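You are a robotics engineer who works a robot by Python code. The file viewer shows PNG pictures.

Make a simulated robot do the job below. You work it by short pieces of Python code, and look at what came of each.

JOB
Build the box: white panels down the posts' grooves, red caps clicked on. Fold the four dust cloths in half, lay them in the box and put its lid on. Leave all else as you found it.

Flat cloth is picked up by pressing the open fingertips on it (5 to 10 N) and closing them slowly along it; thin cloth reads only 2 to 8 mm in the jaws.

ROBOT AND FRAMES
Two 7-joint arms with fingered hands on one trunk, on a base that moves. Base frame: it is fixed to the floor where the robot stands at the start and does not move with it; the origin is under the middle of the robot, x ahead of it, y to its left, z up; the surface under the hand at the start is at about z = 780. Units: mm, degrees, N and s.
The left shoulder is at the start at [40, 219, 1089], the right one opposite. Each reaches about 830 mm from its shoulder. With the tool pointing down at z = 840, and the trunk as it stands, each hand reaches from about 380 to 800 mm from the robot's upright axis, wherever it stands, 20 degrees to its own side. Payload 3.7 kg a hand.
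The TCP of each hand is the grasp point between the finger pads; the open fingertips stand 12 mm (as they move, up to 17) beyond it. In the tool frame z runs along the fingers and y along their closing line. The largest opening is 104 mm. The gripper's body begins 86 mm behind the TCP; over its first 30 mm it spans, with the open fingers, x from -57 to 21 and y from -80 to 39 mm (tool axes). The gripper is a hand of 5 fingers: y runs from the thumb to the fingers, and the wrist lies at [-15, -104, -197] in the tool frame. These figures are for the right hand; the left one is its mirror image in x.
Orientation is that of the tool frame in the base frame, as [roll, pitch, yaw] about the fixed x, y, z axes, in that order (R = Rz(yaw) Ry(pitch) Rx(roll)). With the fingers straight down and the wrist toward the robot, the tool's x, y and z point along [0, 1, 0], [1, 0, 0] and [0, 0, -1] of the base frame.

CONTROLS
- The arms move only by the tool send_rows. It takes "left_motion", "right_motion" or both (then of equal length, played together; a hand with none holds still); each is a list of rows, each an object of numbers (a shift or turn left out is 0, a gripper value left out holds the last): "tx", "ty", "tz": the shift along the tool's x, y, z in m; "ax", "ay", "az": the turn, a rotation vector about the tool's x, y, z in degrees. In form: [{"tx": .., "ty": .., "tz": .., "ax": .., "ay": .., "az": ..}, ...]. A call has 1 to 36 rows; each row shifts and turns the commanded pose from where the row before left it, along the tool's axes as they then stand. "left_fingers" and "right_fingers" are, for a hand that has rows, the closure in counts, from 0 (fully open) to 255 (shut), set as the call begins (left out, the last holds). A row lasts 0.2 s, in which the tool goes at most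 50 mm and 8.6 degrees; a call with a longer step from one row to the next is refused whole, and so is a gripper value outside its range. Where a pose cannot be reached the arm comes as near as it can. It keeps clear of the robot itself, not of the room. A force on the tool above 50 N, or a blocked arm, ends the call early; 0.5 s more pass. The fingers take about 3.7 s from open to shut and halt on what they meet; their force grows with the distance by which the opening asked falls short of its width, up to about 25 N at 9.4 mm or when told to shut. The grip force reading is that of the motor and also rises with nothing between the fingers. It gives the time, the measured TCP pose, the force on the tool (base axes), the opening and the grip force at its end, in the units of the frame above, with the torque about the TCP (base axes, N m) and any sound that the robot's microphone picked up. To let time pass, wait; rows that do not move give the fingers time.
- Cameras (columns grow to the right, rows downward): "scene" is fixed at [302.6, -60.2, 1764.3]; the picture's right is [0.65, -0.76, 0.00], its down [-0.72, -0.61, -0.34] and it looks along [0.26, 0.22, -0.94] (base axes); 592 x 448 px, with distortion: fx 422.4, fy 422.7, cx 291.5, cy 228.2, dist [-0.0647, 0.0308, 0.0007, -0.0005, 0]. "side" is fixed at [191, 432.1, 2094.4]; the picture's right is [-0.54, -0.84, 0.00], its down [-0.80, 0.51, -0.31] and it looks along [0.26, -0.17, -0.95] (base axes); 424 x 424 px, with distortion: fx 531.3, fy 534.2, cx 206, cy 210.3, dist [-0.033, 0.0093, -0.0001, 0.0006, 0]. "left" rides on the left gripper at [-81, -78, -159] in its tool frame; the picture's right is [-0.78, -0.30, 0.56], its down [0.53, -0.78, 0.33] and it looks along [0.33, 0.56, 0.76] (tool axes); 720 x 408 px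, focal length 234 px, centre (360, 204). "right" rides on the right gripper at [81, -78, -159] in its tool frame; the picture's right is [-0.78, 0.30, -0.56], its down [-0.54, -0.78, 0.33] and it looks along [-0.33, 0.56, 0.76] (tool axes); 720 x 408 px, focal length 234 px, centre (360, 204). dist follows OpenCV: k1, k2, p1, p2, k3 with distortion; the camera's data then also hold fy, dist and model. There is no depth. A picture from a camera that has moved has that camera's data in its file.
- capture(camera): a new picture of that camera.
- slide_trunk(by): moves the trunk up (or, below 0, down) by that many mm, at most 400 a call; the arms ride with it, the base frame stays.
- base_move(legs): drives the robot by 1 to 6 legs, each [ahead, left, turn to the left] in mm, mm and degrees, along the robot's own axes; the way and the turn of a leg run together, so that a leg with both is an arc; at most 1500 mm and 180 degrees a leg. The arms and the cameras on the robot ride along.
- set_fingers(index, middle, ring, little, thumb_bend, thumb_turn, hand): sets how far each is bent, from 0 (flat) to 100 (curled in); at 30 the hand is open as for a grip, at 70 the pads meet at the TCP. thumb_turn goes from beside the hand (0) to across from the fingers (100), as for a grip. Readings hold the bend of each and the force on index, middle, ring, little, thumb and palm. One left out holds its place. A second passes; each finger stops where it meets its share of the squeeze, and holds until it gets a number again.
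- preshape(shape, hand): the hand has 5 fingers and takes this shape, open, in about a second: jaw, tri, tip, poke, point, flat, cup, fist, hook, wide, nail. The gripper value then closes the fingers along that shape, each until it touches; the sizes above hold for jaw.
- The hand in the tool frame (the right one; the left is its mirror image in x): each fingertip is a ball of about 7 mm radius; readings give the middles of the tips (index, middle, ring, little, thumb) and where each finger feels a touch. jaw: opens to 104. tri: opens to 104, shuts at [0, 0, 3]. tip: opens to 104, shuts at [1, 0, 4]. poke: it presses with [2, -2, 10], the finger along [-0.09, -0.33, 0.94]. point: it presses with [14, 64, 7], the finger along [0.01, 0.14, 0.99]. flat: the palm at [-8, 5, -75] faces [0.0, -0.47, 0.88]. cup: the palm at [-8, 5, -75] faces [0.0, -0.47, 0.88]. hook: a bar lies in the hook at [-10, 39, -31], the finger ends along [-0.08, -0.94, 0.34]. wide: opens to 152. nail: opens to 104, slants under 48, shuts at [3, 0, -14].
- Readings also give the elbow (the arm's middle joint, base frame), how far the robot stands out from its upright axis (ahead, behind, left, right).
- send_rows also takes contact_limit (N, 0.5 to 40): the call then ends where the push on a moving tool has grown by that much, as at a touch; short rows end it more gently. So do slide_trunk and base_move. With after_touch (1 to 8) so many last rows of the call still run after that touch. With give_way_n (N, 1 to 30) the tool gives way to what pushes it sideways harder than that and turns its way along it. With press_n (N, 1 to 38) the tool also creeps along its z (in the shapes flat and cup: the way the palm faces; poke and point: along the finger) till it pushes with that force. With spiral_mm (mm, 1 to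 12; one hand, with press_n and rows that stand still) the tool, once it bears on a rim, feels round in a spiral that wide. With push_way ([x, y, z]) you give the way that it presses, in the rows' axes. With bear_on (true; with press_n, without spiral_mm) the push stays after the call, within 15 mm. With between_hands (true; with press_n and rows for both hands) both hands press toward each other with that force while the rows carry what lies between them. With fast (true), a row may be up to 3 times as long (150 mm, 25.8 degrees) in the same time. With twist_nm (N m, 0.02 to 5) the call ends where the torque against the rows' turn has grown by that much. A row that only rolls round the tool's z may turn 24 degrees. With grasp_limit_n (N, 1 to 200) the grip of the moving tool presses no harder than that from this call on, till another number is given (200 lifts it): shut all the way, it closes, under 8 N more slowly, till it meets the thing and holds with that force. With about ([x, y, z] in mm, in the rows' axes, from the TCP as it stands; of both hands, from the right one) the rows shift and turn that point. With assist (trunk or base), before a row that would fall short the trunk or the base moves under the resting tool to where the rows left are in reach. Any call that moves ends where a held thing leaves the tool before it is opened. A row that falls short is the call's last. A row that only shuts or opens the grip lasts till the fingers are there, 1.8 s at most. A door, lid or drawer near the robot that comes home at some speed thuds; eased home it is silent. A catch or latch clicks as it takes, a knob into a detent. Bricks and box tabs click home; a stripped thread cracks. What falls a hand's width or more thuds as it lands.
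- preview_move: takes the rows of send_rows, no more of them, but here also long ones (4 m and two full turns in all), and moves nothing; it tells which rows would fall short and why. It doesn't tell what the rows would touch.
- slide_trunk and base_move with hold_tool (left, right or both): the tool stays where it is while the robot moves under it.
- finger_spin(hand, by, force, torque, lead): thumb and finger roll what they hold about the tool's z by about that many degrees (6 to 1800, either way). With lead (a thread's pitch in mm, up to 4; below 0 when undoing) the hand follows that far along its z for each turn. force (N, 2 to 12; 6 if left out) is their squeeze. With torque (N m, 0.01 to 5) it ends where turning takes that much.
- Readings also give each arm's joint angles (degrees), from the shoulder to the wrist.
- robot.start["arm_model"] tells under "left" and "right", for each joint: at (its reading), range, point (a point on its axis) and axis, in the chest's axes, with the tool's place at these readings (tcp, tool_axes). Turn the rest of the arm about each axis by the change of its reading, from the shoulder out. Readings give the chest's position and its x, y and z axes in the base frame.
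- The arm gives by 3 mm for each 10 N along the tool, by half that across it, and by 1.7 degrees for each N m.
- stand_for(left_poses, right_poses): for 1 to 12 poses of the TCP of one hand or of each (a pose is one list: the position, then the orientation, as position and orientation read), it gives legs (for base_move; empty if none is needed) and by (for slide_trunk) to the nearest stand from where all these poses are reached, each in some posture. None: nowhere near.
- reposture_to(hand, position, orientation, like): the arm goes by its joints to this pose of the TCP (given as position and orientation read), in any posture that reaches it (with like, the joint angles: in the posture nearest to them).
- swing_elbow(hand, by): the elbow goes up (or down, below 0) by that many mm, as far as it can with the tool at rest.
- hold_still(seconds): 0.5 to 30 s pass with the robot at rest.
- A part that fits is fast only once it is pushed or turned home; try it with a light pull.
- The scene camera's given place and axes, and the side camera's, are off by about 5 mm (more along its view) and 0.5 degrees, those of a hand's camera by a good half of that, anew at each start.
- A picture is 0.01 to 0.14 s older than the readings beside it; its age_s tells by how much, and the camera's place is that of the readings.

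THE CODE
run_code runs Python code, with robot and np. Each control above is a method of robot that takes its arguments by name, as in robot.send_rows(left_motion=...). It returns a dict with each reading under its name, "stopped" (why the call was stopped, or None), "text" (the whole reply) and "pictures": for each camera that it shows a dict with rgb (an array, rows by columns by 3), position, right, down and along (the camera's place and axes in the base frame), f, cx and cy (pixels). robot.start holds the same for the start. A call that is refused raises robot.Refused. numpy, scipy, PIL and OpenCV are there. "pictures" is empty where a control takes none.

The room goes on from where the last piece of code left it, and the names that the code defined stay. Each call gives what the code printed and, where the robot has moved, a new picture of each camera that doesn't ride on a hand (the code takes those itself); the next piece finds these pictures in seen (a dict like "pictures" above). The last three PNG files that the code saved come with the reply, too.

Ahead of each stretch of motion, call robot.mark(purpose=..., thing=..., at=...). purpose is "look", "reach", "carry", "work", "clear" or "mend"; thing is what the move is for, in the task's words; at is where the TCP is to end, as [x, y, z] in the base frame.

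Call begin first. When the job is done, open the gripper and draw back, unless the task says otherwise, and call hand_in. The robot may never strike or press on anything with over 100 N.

Request:
begin()

```text
The code runs in /workdir/runs/start0.
time: 0.0
left_position: [447.0, 387.9, 985.4]
left_orientation: [-179.6, -0.2, 90.3]
left_force: [0.0, 0.0, 0.0]
left_moment: [0.0, 0.0, 0.0]
left_width: 103.6
left_finger_force: 0.1
left_shape: jaw
left_bend: [30.0, 30.0, 30.0, 30.0, 30.0, 97.0]
left_finger forces: [0.0, 0.0, 0.1, 0.0, 0.1, 0.0]
left_fingertips: [[-6.2, 58.1, 2.7], [11.1, 59.1, 4.7], [28.3, 60.2, 0.2], [42.8, 57.1, -19.2], [0.1, -58.5, 1.5]]
left_joint angles: [44.2, 72.8, -16.1, 114.3, 70.8, -89.9, 28.0]
left_elbow: [123.0, 521.2, 1031.1]
right_position: [508.3, -46.4, 944.2]
right_orientation: [-179.7, 0.0, 89.8]
right_force: [0.0, 0.0, 0.0]
right_moment: [0.0, 0.0, 0.0]
right_width: 103.6
right_finger_force: 0.0
right_shape: jaw
right_bend: [30.0, 30.0, 30.0, 30.0, 30.0, 97.0]
right_finger forces: [0.1, 0.0, 0.2, 0.1, 0.1, 0.0]
right_fingertips: [[6.2, 58.7, 3.7], [-11.6, 59.0, 3.9], [-28.1, 58.4, 0.6], [-43.3, 57.0, -19.4], [0.0, -59.1, 1.4]]
right_joint angles: [84.2, 25.3, -72.8, 106.1, -127.4, 96.6, -107.1]
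right_elbow: [334.0, -337.0, 1065.0]
trunk travel left (down, up): [-326.0, 145.0]
robot x, y, heading: [1.1, -2.8, 0.2]
stands out: [580.0, 390.0, 600.0, 400.0]
chest position: [1.6, 1.5, 1088.4]
chest axes: [[1.0, 0.0, -0.0016], [0.0, 1.0, -0.0015], [0.0016, 0.0015, 1.0]]
at 0 s; pictures: scene, side
```

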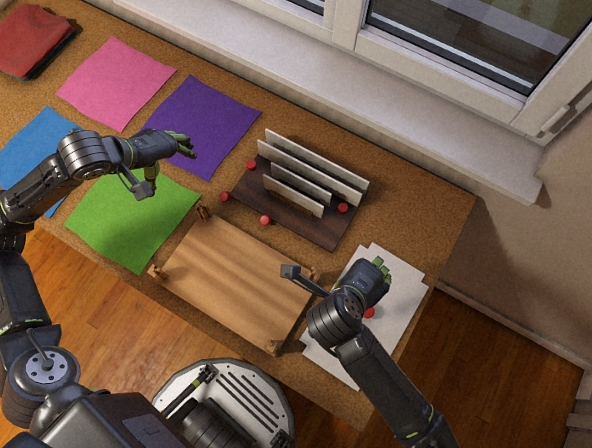

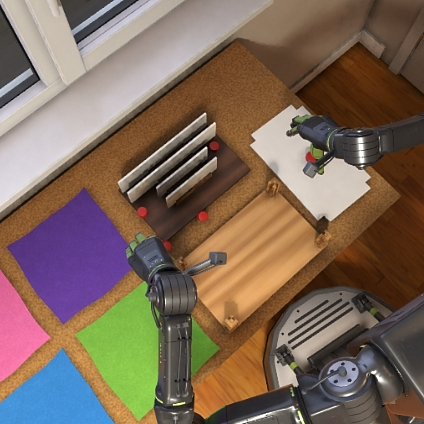

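```python
import numpy as np, cv2, json, os
from PIL import Image
print(robot.start.keys())
for k,v in robot.start.items():
    if k not in('pictures','text'): print(k, v)
P=robot.start['pictures']
for k,v in P.items():
    print(k,{a:(b if a!='rgb' else b.shape) for a,b in v.items()})
def up(rgb,name,s=3,box=None):
    im=Image.fromarray(rgb)
    if box: im=im.crop(box)
    im=im.resize((int(im.width*s),int(im.height*s)),Image.LANCZOS); im.save(name)
up(P['scene']['rgb'],'scene.png',3)
up(P['side']['rgb'],'side.png',3)
print(os.getcwd(), os.listdir('.'))
```

```text
dict_keys(['stopped', 'text', 'time', 'left_position', 'left_orientation', 'left_force', 'left_moment', 'left_width', 'left_finger_force', 'left_shape', 'left_bend', 'left_finger forces', 'left_fingertips', 'left_joint angles', 'left_elbow', 'right_position', 'right_orientation', 'right_force', 'right_moment', 'right_width', 'right_finger_force', 'right_shape', 'right_bend', 'right_finger forces', 'right_fingertips', 'right_joint angles', 'right_elbow', 'trunk travel left (down, up)', 'robot x, y, heading', 'stands out', 'chest position', 'chest axes', 'pictures', 'arm_model'])
stopped None
time 0.0
left_position [447.0, 387.9, 985.4]
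left_orientation [-179.6, -0.2, 90.3]
left_force [0.0, 0.0, 0.0]
left_moment [0.0, 0.0, 0.0]
left_width 103.6
left_finger_force 0.1
left_shape jaw
left_bend [30.0, 30.0, 30.0, 30.0, 30.0, 97.0]
left_finger forces [0.0, 0.0, 0.1, 0.0, 0.1, 0.0]
left_fingertips [[-6.2, 58.1, 2.7], [11.1, 59.1, 4.7], [28.3, 60.2, 0.2], [42.8, 57.1, -19.2], [0.1, -58.5, 1.5]]
left_joint angles [44.2, 72.8, -16.1, 114.3, 70.8, -89.9, 28.0]
left_elbow [123.0, 521.2, 1031.1]
right_position [508.3, -46.4, 944.2]
right_orientation [-179.7, 0.0, 89.8]
right_force [0.0, 0.0, 0.0]
right_moment [0.0, 0.0, 0.0]
right_width 103.6
right_finger_force 0.0
right_shape jaw
right_bend [30.0, 30.0, 30.0, 30.0, 30.0, 97.0]
right_finger forces [0.1, 0.0, 0.2, 0.1, 0.1, 0.0]
right_fingertips [[6.2, 58.7, 3.7], [-11.6, 59.0, 3.9], [-28.1, 58.4, 0.6], [-43.3, 57.0, -19.4], [0.0, -59.1, 1.4]]
right_joint angles [84.2, 25.3, -72.8, 106.1, -127.4, 96.6, -107.1]
right_elbow [334.0, -337.0, 1065.0]
trunk travel left (down, up) [-326.0, 145.0]
robot x, y, heading [1.1, -2.8, 0.2]
stands out [580.0, 390.0, 600.0, 400.0]
chest position [1.6, 1.5, 1088.4]
chest axes [[1.0, 0.0, -0.0016], [0.0, 1.0, -0.0015], [0.0016, 0.0015, 1.0]]
arm_model {'left': {'at': [44.2, 72.84, -16.1, 114.35, 70.83, -89.91, 28.02], 'range': [[-66.0, 170.0], [-23.0, 147.0], [-147.0, 147.0], [2.0, 144.0], [-164.0, 164.0], [-115.0, 115.0], [-172.0, 172.0]], 'point': [[38.3, 149.0, 0.9], [38.3, 217.5, 1.0], [57.9, 308.5, -19.0], [121.1, 519.0, -55.9], [198.6, 491.8, -6.6], [340.0, 398.4, 97.9], [372.9, 398.8, 53.8]], 'axis': [[0.0, -1.0, -0.0015], [0.7157, -0.001, 0.6984], [-0.206, -0.9558, 0.2097], [0.4426, -0.2822, -0.8512], [-0.7102, 0.4693, -0.5248], [-0.3719, -0.883, -0.2863], [-0.5988, -0.0074, 0.8008]], 'slides': [False, False, False, False, False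, False, False], 'tcp': [443.7, 385.0, -99.8], 'tool_axes': [[-0.0049, 1.0, 0.0057], [1.0, 0.0049, -0.0037], [-0.0037, 0.0057, -1.0]]}, 'right': {'at': [84.2, 25.27, -72.82, 106.14, -127.43, 96.57, -107.1], 'range': [[-66.0, 170.0], [-23.0, 147.0], [-147.0, 147.0], [2.0, 144.0], [-164.0, 164.0], [-115.0, 115.0], [-172.0, 172.0]], 'point': [[38.3, -152.3, 0.4], [38.3, -220.8, 0.3], [123.9, -261.4, -8.3], [332.4, -338.9, -23.3], [367.8, -253.4, 1.6], [401.3, -64.7, 55.3], [434.3, -64.6, 11.3]], 'axis': [[0.0, -1.0, -0.0015], [-0.0995, 0.0015, -0.995], [0.8998, -0.4268, -0.0906], [-0.0304, -0.2686, 0.9628], [0.1679, 0.9482, 0.2698], [-0.7639, 0.2981, -0.5723], [0.5998, 0.0008, -0.8002]], 'slides': [False, False, False, False, False, False, False], 'tcp': [505.2, -49.3, -142.1], 'tool_axes': [[0.003, 1.0, 0.0033], [1.0, -0.003, -0.0025], [-0.0025, 0.0033, -1.0]]}}
scene {'position': array([ 302.6,  -60.2, 1764.3]), 'right': array([ 0.6476, -0.762 ,  0.    ]), 'down': array([-0.7174, -0.6097, -0.3372]), 'along': array([ 0.257 ,  0.2184, -0.9414]), 'f': 422.4, 'cx': 291.5, 'cy': 228.2, 'fy': 422.7, 'dist': array([-0.0647,  0.0308,  0.0007, -0.0005,  0.    ]), 'model': 'radial', 'age_s': 0.065, 'rgb': (448, 592, 3)}
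right {'position': array([ 430.7,   34.7, 1105.3]), 'right': array([ 0.2967, -0.7768,  0.5554]), 'down': array([-0.7801, -0.5326, -0.3282]), 'along': array([ 0.5508, -0.3359, -0.7641]), 'f': 234.0, 'cx': 360.0, 'cy': 204.0, 'age_s': 0.015, 'rgb': (408, 720, 3)}
left {'position': array([ 370.4,  306.1, 1144.2]), 'right': array([-0.296 , -0.7764, -0.5564]), 'down': array([-0.7815,  0.5318, -0.3262]), 'along': array([ 0.5492,  0.3382, -0.7643]), 'f': 234.0, 'cx': 360.0, 'cy': 204.0, 'age_s': 0.019, 'rgb': (408, 720, 3)}
side {'position': array([ 191. ,  432.1, 2094.4]), 'right': array([-0.5396, -0.8419,  0.    ]), 'down': array([-0.801 ,  0.5133, -0.3081]), 'along': array([ 0.2594, -0.1662, -0.9514]), 'f': 531.3, 'cx': 206.0, 'cy': 210.3, 'fy': 534.2, 'dist': array([-0.033 ,  0.0093, -0.0001,  0.0006,  0.    ]), 'model': 'radial', 'age_s': 0.096, 'rgb': (424, 424, 3)}
/workdir/runs/start0 ['now.json', '.link', '.new', '.mark', 'scene.png', '.shown', 'printed.txt', 'pics', 'side.png']
at 0 s; pictures: scene.png, side.png
```

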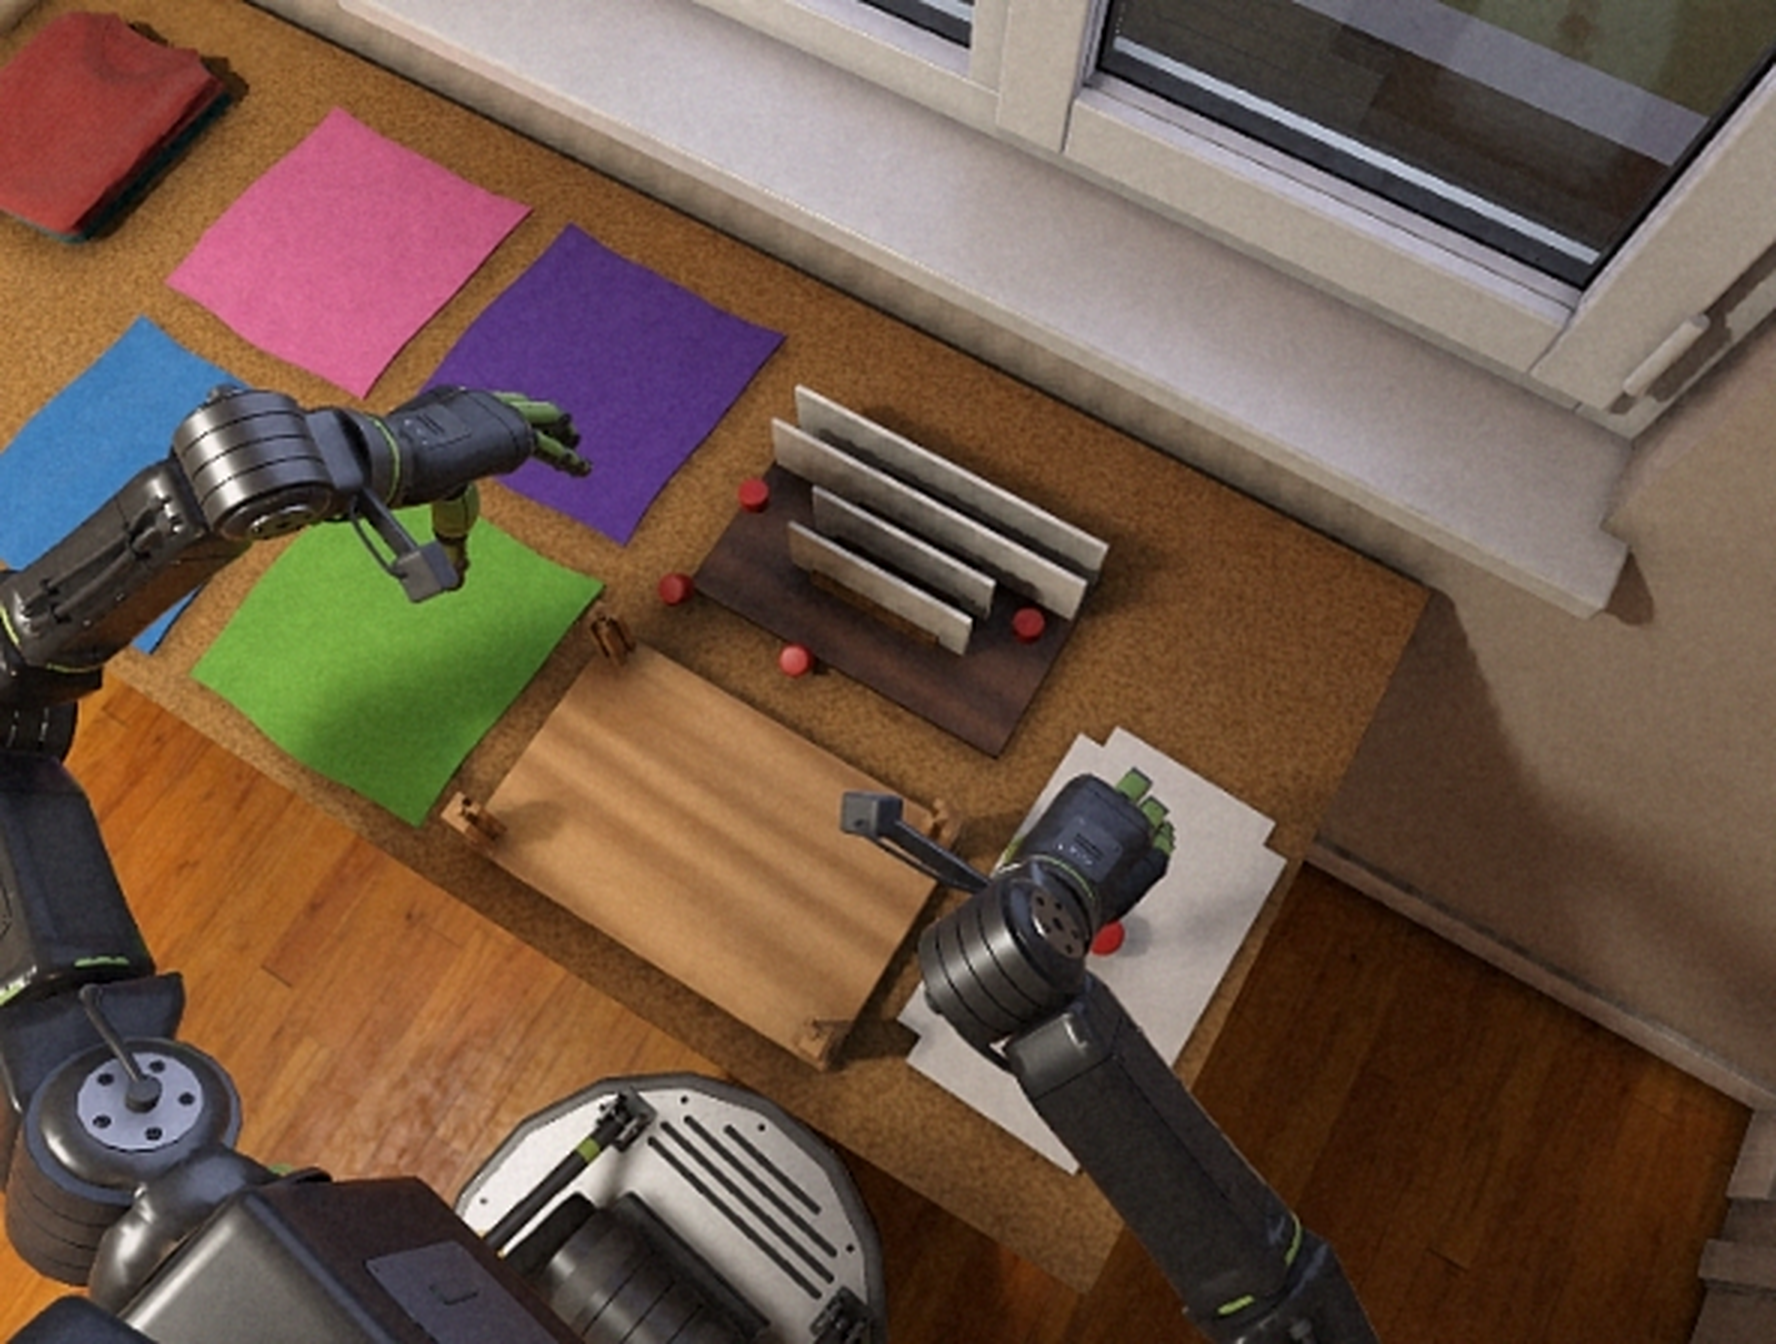

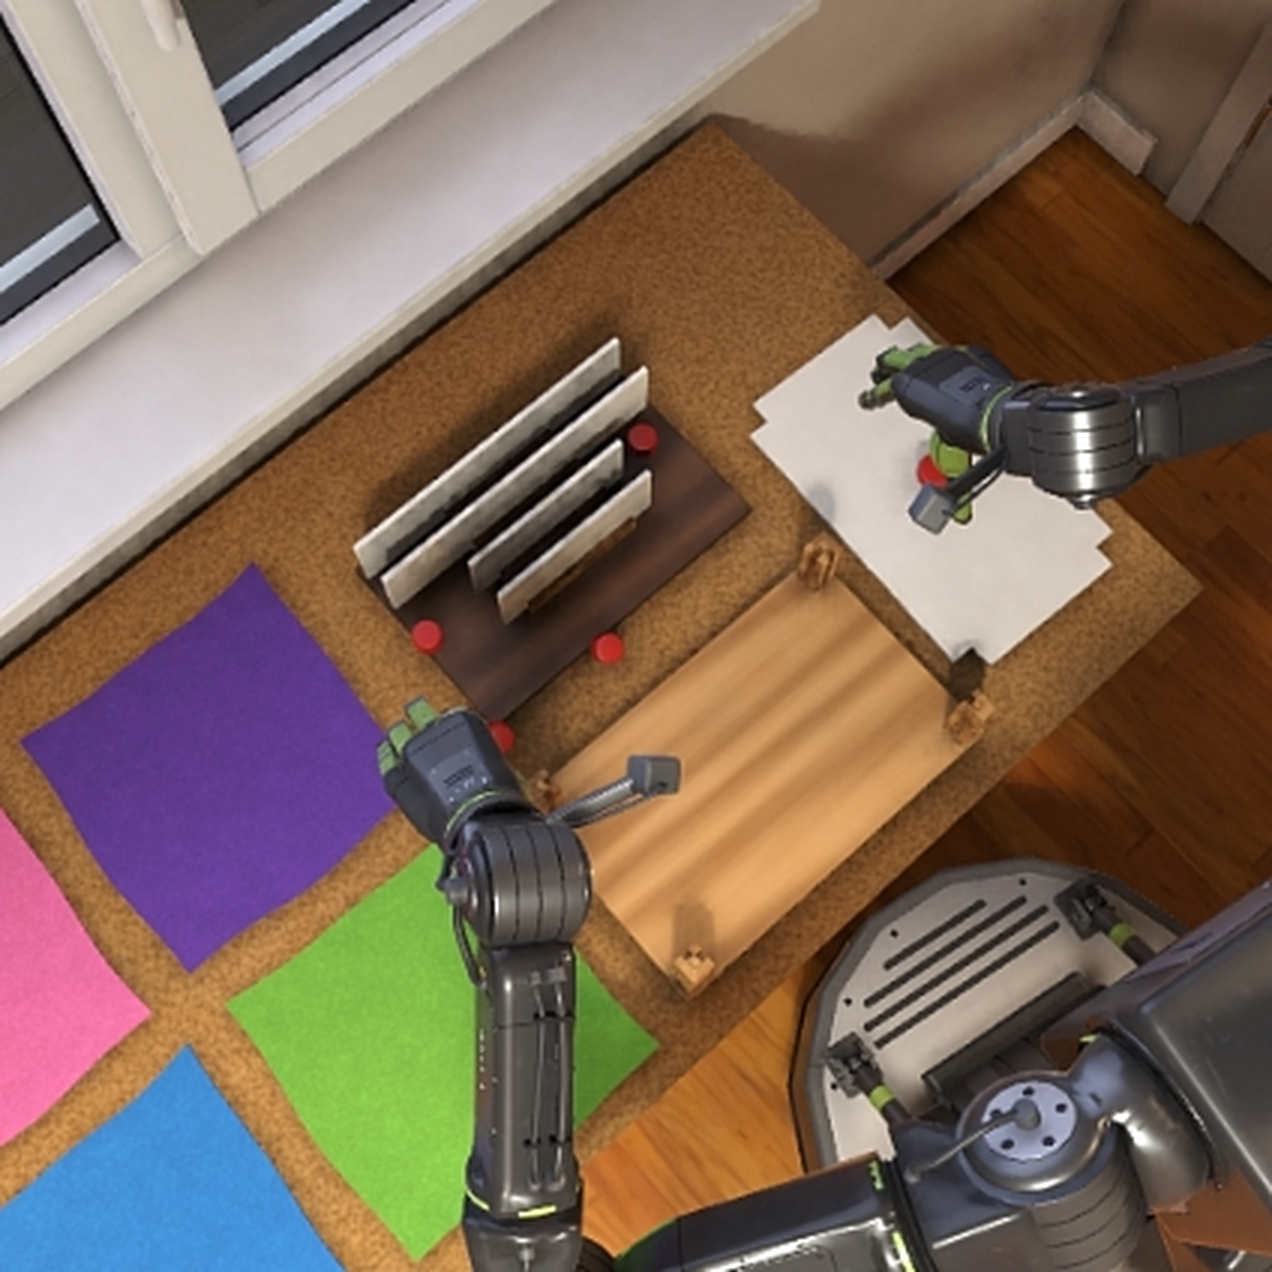

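```python
up(P['left']['rgb'],'left.png',2.5)
up(P['right']['rgb'],'right.png',2.5)
```

```text
at 0 s; pictures: left.png, right.png
```

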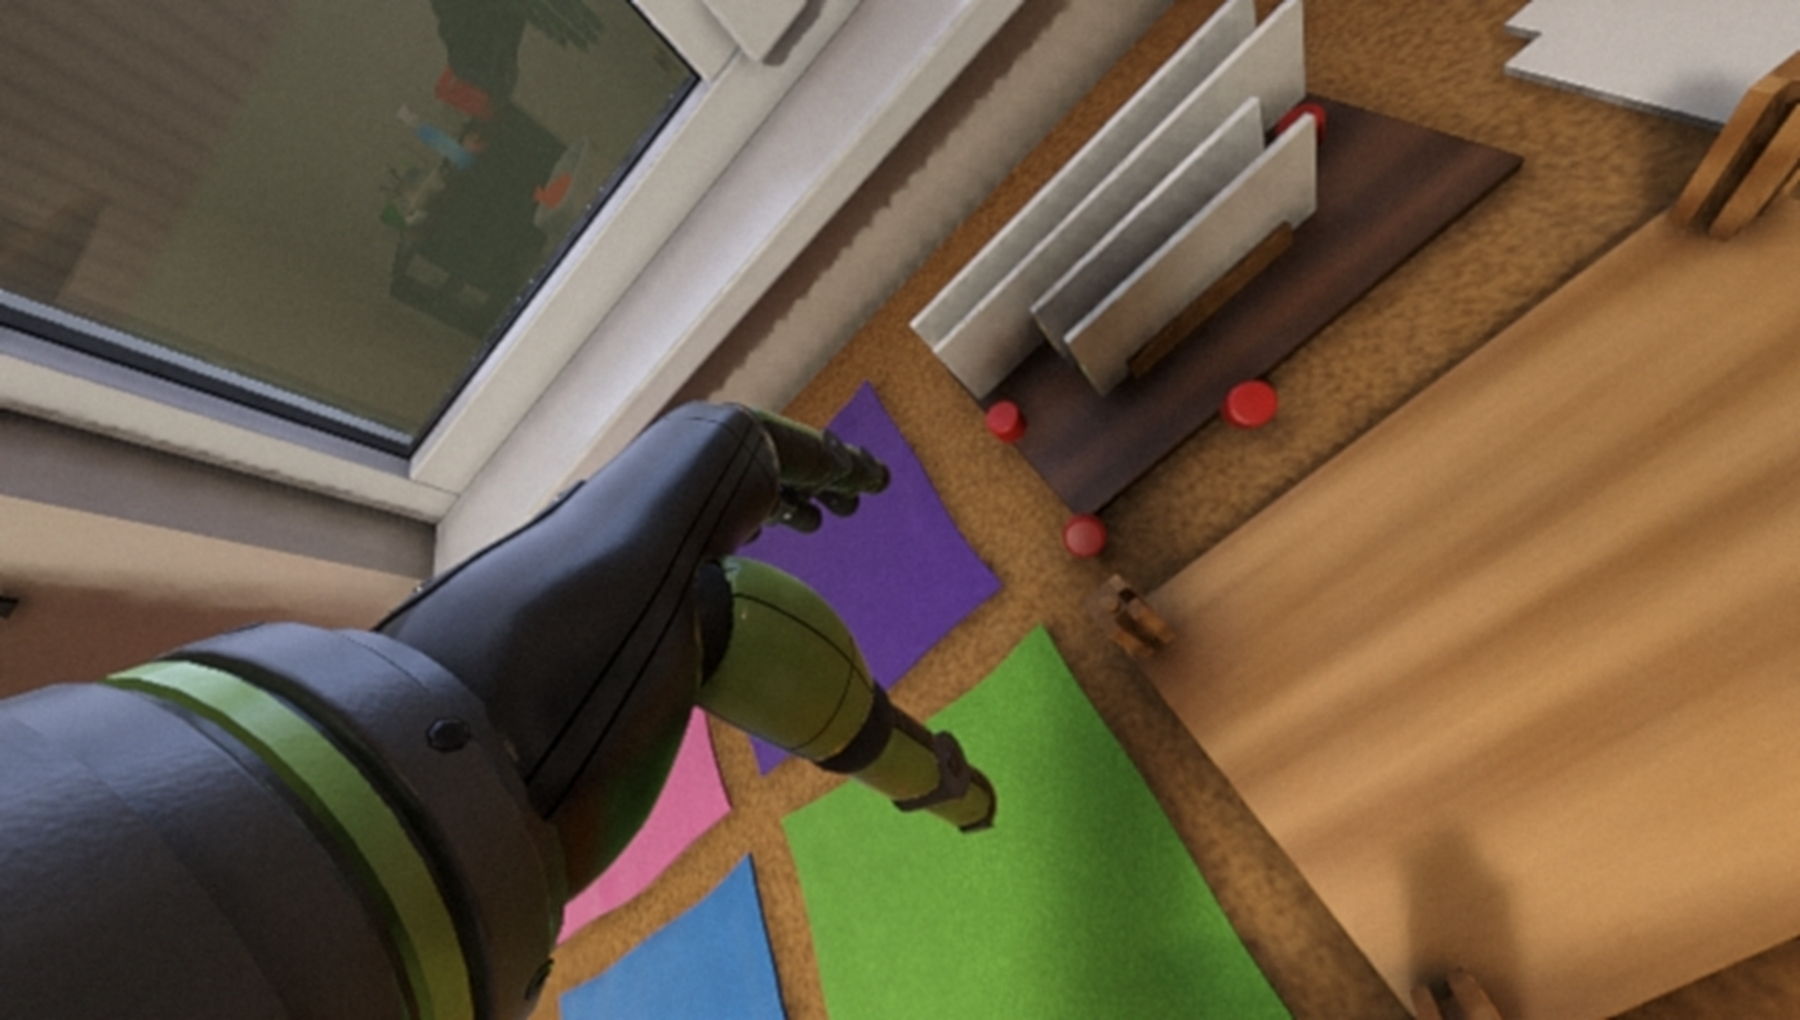

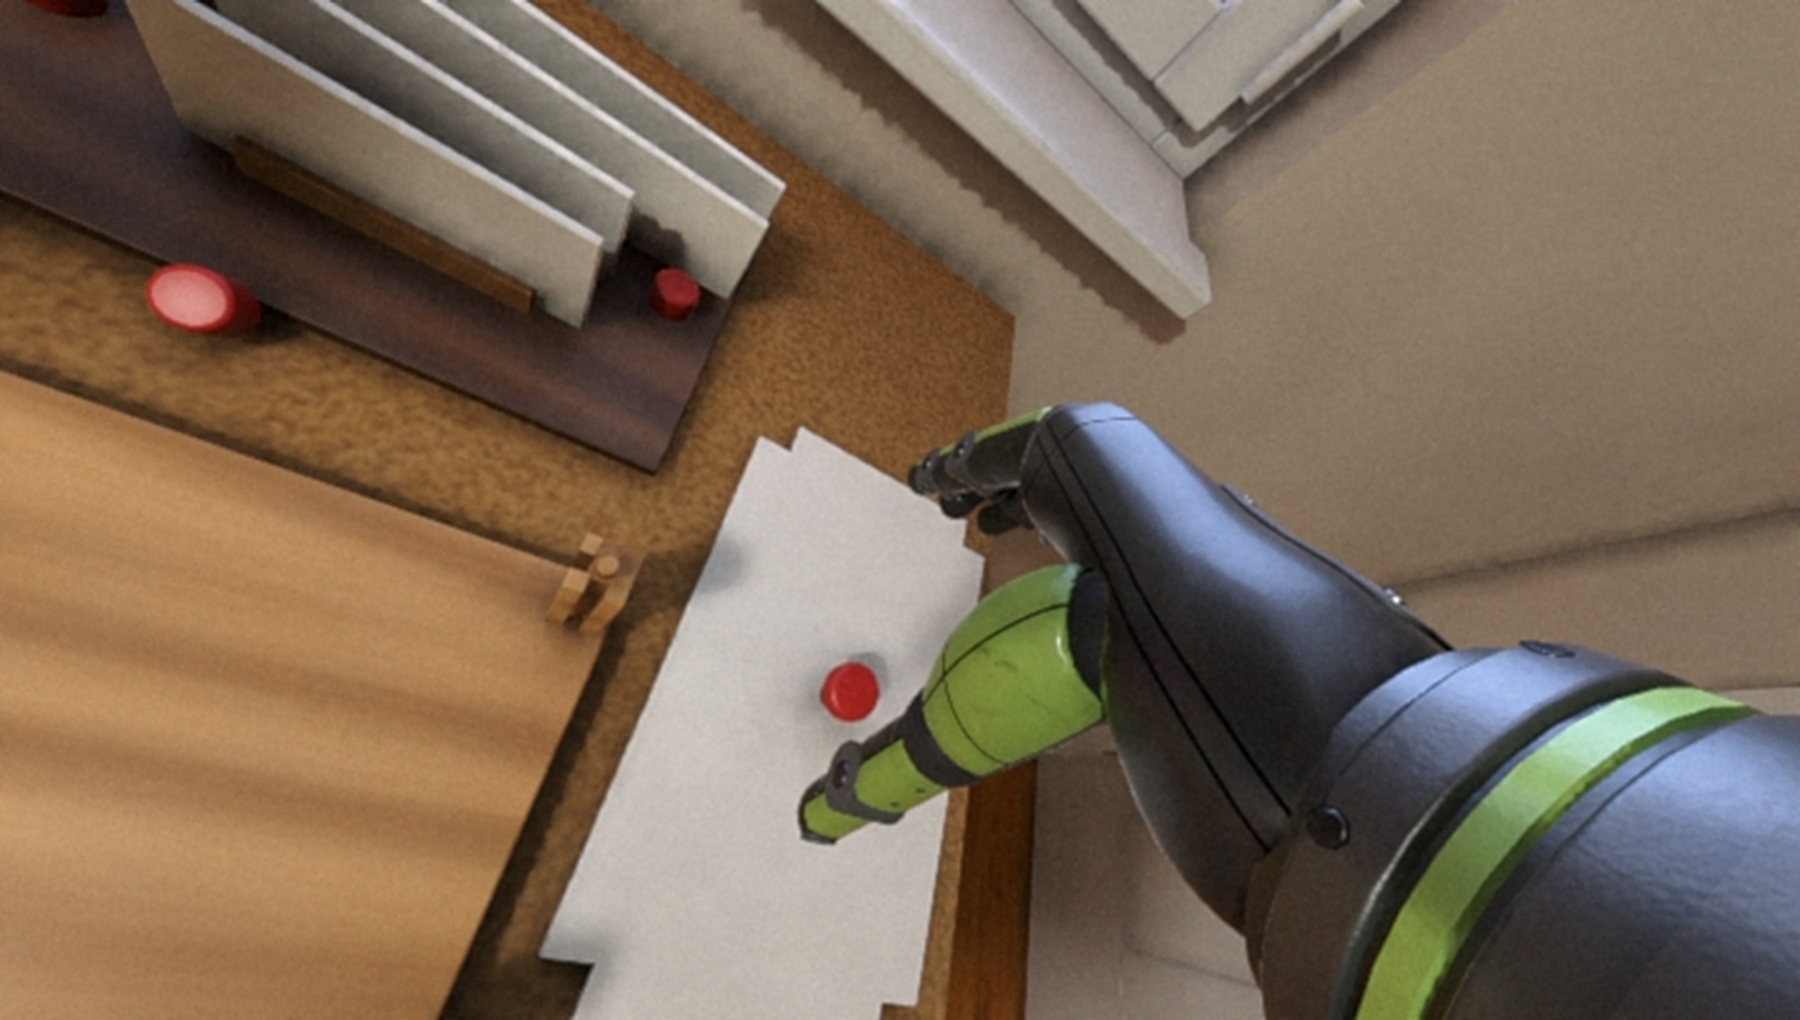

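```python
lib = r'''
import numpy as np, cv2
from PIL import Image, ImageDraw
from scipy.spatial.transform import Rotation as Rot
from scipy.optimize import least_squares
np.set_printoptions(precision=1,suppress=True,linewidth=160)
def camK(c):
    K=np.array([[c['f'],0,c['cx']],[0,c.get('fy',c['f']),c['cy']],[0,0,1.]])
    d=np.array(c.get('dist',np.zeros(5)),float)
    return K,d
def camR(c):
    R=np.array([c['right'],c['down'],c['along']],float)
    u,s,vt=np.linalg.svd(R); return u@vt
def proj(c,X):
    X=np.asarray(X,float); sh=X.shape[:-1]; X=X.reshape(-1,3)
    Y=(X-np.asarray(c['position']))@camR(c).T
    K,d=camK(c)
    z=np.where(Y[:,2]>1e-3,Y[:,2],1e-3)
    x=Y[:,0]/z;y=Y[:,1]/z;r2=x*x+y*y
    k=1+d[0]*r2+d[1]*r2**2+d[4]*r2**3
    xd=x*k+2*d[2]*x*y+d[3]*(r2+2*x*x); yd=y*k+d[2]*(r2+2*y*y)+2*d[3]*x*y
    return np.stack([K[0,0]*xd+K[0,2],K[1,1]*yd+K[1,2]],-1).reshape(sh+(2,))
def ray(c,uv):
    K,d=camK(c)
    p=cv2.undistortPoints(np.array([[uv]],float),K,d)[0,0]
    v=camR(c).T@np.array([p[0],p[1],1.]); return v/np.linalg.norm(v)
def onz(c,uv,z):
    v=ray(c,uv); o=np.asarray(c['position'],float); return o+v*(z-o[2])/v[2]
def tri(obs):
    A=np.zeros((3,3));b=np.zeros(3)
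    for c,uv in obs:
        v=ray(c,uv);o=np.asarray(c['position'],float);M=np.eye(3)-np.outer(v,v);A+=M;b+=M@o
    X=np.linalg.solve(A,b)
    r=least_squares(lambda X:np.concatenate([proj(c,X)-np.array(uv) for c,uv in obs]),X)
    return r.x,r.fun
def crop(c,box,s,grid=10,pts=None,lines=None,gamma=1.0):
    """box=(u0,v0,u1,v1); labels are pixel-centre coordinates"""
    rgb=c['rgb'] if isinstance(c,dict) else c
    u0,v0,u1,v1=box
    W=int((u1-u0)*s);H=int((v1-v0)*s)
    M=np.array([[1/s,0,u0],[0,1/s,v0]])
    im=cv2.warpAffine(rgb,M,(W,H),flags=cv2.INTER_CUBIC|cv2.WARP_INVERSE_MAP)
    if gamma!=1: im=(255*(im/255.)**gamma).astype(np.uint8)
    im=Image.fromarray(im); d=ImageDraw.Draw(im)
    if grid:
        for u in range(int(np.ceil(u0/grid)*grid),int(u1),grid):
            d.line([((u-u0)*s,0),((u-u0)*s,8)],fill=(0,255,255)); d.text(((u-u0)*s+2,8),str(u),fill=(0,255,255))
            for v in range(int(np.ceil(v0/grid)*grid),int(v1),grid):
                x=(u-u0)*s;y=(v-v0)*s; d.rectangle([x-.5,y-.5,x+.5,y+.5],fill=(0,255,255))
        for v in range(int(np.ceil(v0/grid)*grid),int(v1),grid):
            d.line([(0,(v-v0)*s),(8,(v-v0)*s)],fill=(0,255,255)); d.text((10,(v-v0)*s-4),str(v),fill=(0,255,255))
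    if pts is not None:
        for X in pts:
            u,v=proj(c,X) if len(X)==3 else X
            x=(u-u0)*s;y=(v-v0)*s; d.line([(x-4,y),(x+4,y)],fill=(255,0,255)); d.line([(x,y-4),(x,y+4)],fill=(255,0,255))
    if lines is not None:
        for L in lines:
            q=(proj(c,np.array(L))-[u0,v0])*s; d.line([tuple(p) for p in q],fill=(0,255,0))
    return im
def ortho(c,z,x0,x1,y0,y1,s=2,grid=50,pts=None,gamma=1.0):
    """top view: x up, y to the left"""
    xs=np.arange(x1,x0,-1/s);ys=np.arange(y1,y0,-1/s)
    X,Y=np.meshgrid(xs,ys,indexing='ij')
    uv=proj(c,np.stack([X,Y,np.full_like(X,z)],-1)).astype(np.float32)
    im=cv2.remap(c['rgb'],uv[...,0],uv[...,1],cv2.INTER_CUBIC)
    if gamma!=1: im=(255*(im/255.)**gamma).astype(np.uint8)
    im=Image.fromarray(im); d=ImageDraw.Draw(im)
    if grid:
        for x in range(int(np.ceil(x0/grid)*grid),int(x1),grid):
            d.text((2,(x1-x)*s-4),str(x),fill=(0,255,255))
            for y in range(int(np.ceil(y0/grid)*grid),int(y1),grid):
                a=(y1-y)*s;b=(x1-x)*s; d.line([(a-2,b),(a+2,b)],fill=(0,255,255)); d.line([(a,b-2),(a,b+2)],fill=(0,255,255))
        for y in range(int(np.ceil(y0/grid)*grid),int(y1),grid): d.text(((y1-y)*s-8,2),str(y),fill=(0,255,255))
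    if pts is not None:
        for p in pts:
            a=(y1-p[1])*s;b=(x1-p[0])*s; d.line([(a-5,b),(a+5,b)],fill=(255,0,255)); d.line([(a,b-5),(a,b+5)],fill=(255,0,255))
    return im
def tile(ims,name,cols=2):
    w=max(i.width for i in ims);h=max(i.height for i in ims);rows=(len(ims)+cols-1)//cols
    o=Image.new('RGB',(cols*(w+4),rows*(h+4)))
    for k,i in enumerate(ims): o.paste(i,((k%cols)*(w+4),(k//cols)*(h+4)))
    o.save(name)
'''
open('lib.py','w').write(lib); exec(lib)
P0=P
ortho(P['scene'],780,220,900,-260,1050,1.4).save('o1.png')
ortho(P['side'],780,220,900,-260,1050,1.4).save('o2.png')
```

```text
at 0 s; pictures: o1.png, o2.png
```

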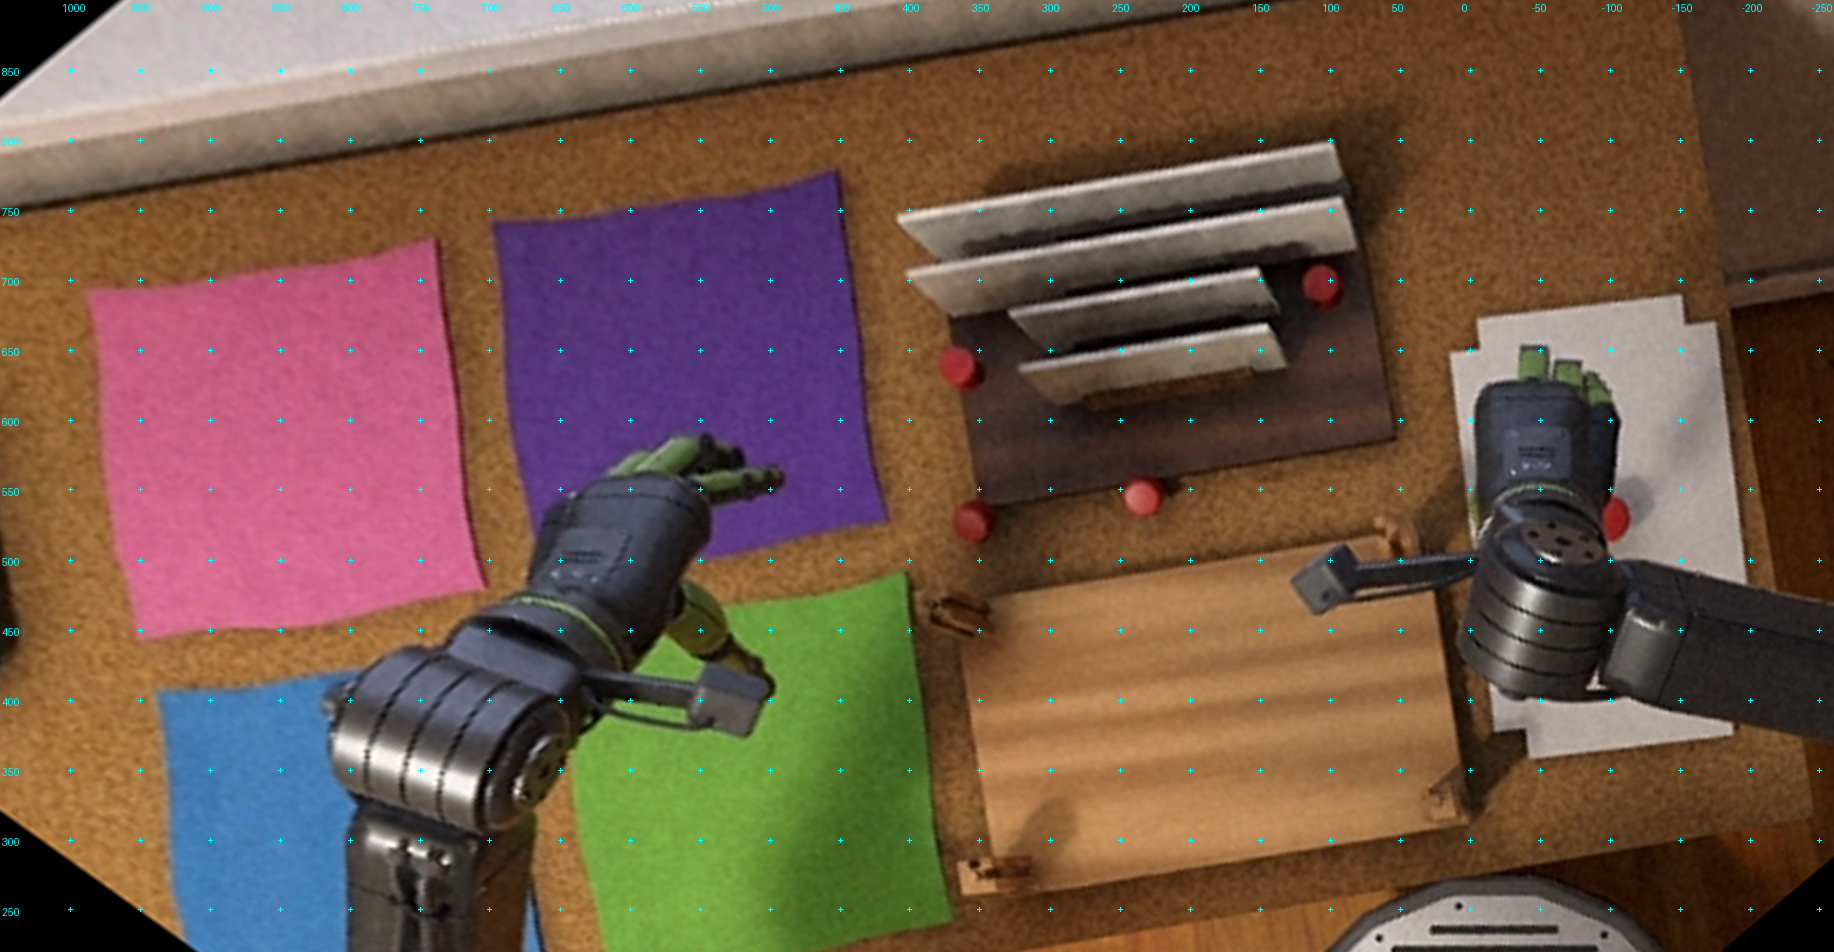

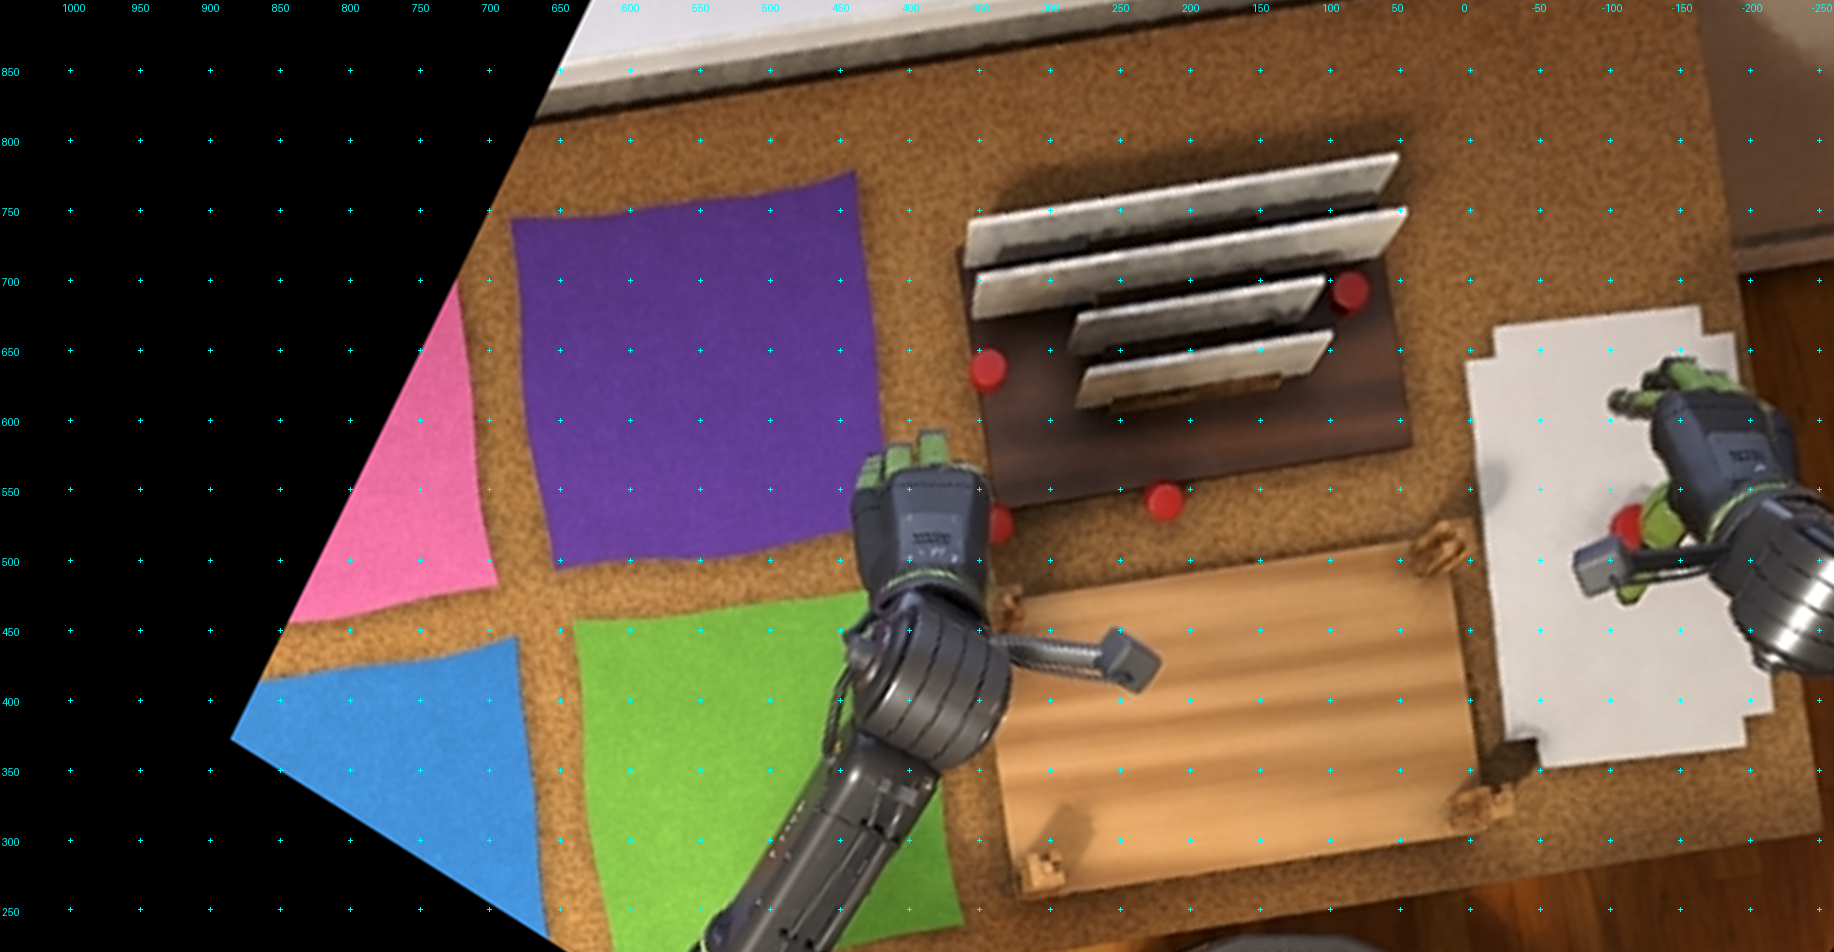

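```python
def cap(cam,n=1):
    cs=[robot.capture(camera=cam) for i in range(n)]
    c=dict(cs[0]['pictures'][cam])
    if n>1: c['rgb']=np.mean([x['pictures'][cam]['rgb'].astype(float) for x in cs],0).round().astype(np.uint8)
    return c
r=robot.capture(camera='right'); print(r.keys()); print(r['text'])
A0={k:cap(k,6) for k in ['scene','side','left','right']}
print(np.abs(A0['scene']['rgb'].astype(float)-P0['scene']['rgb']).mean())
print(robot.capture(camera='right').get('time'))
tile([crop(A0['right'],(205,200,275,270),11,gamma=.7),crop(A0['left'],(420,215,490,285),11,gamma=.7),crop(A0['left'],(650,20,720,110),9,gamma=.7),crop(A0['left'],(550,350,620,408),11,gamma=.7)],'a.png')
tile([crop(A0['scene'],(185,190,225,230),11,gamma=.7),crop(A0['scene'],(290,255,330,295),11,gamma=.7),crop(A0['scene'],(140,255,180,295),11,gamma=.7),crop(A0['scene'],(252,325,292,365),11,gamma=.7),
crop(A0['side'],(165,245,205,285),11,gamma=.7),crop(A0['side'],(252,168,292,208),11,gamma=.7),crop(A0['side'],(210,298,250,338),11,gamma=.7),crop(A0['side'],(302,215,342,255),11,gamma=.7)],'b.png',4)
```

```text
dict_keys(['stopped', 'text', 'taken', 'pictures'])
taken
2.1811089828667956
None
at 0 s; pictures: a.png, b.png
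```

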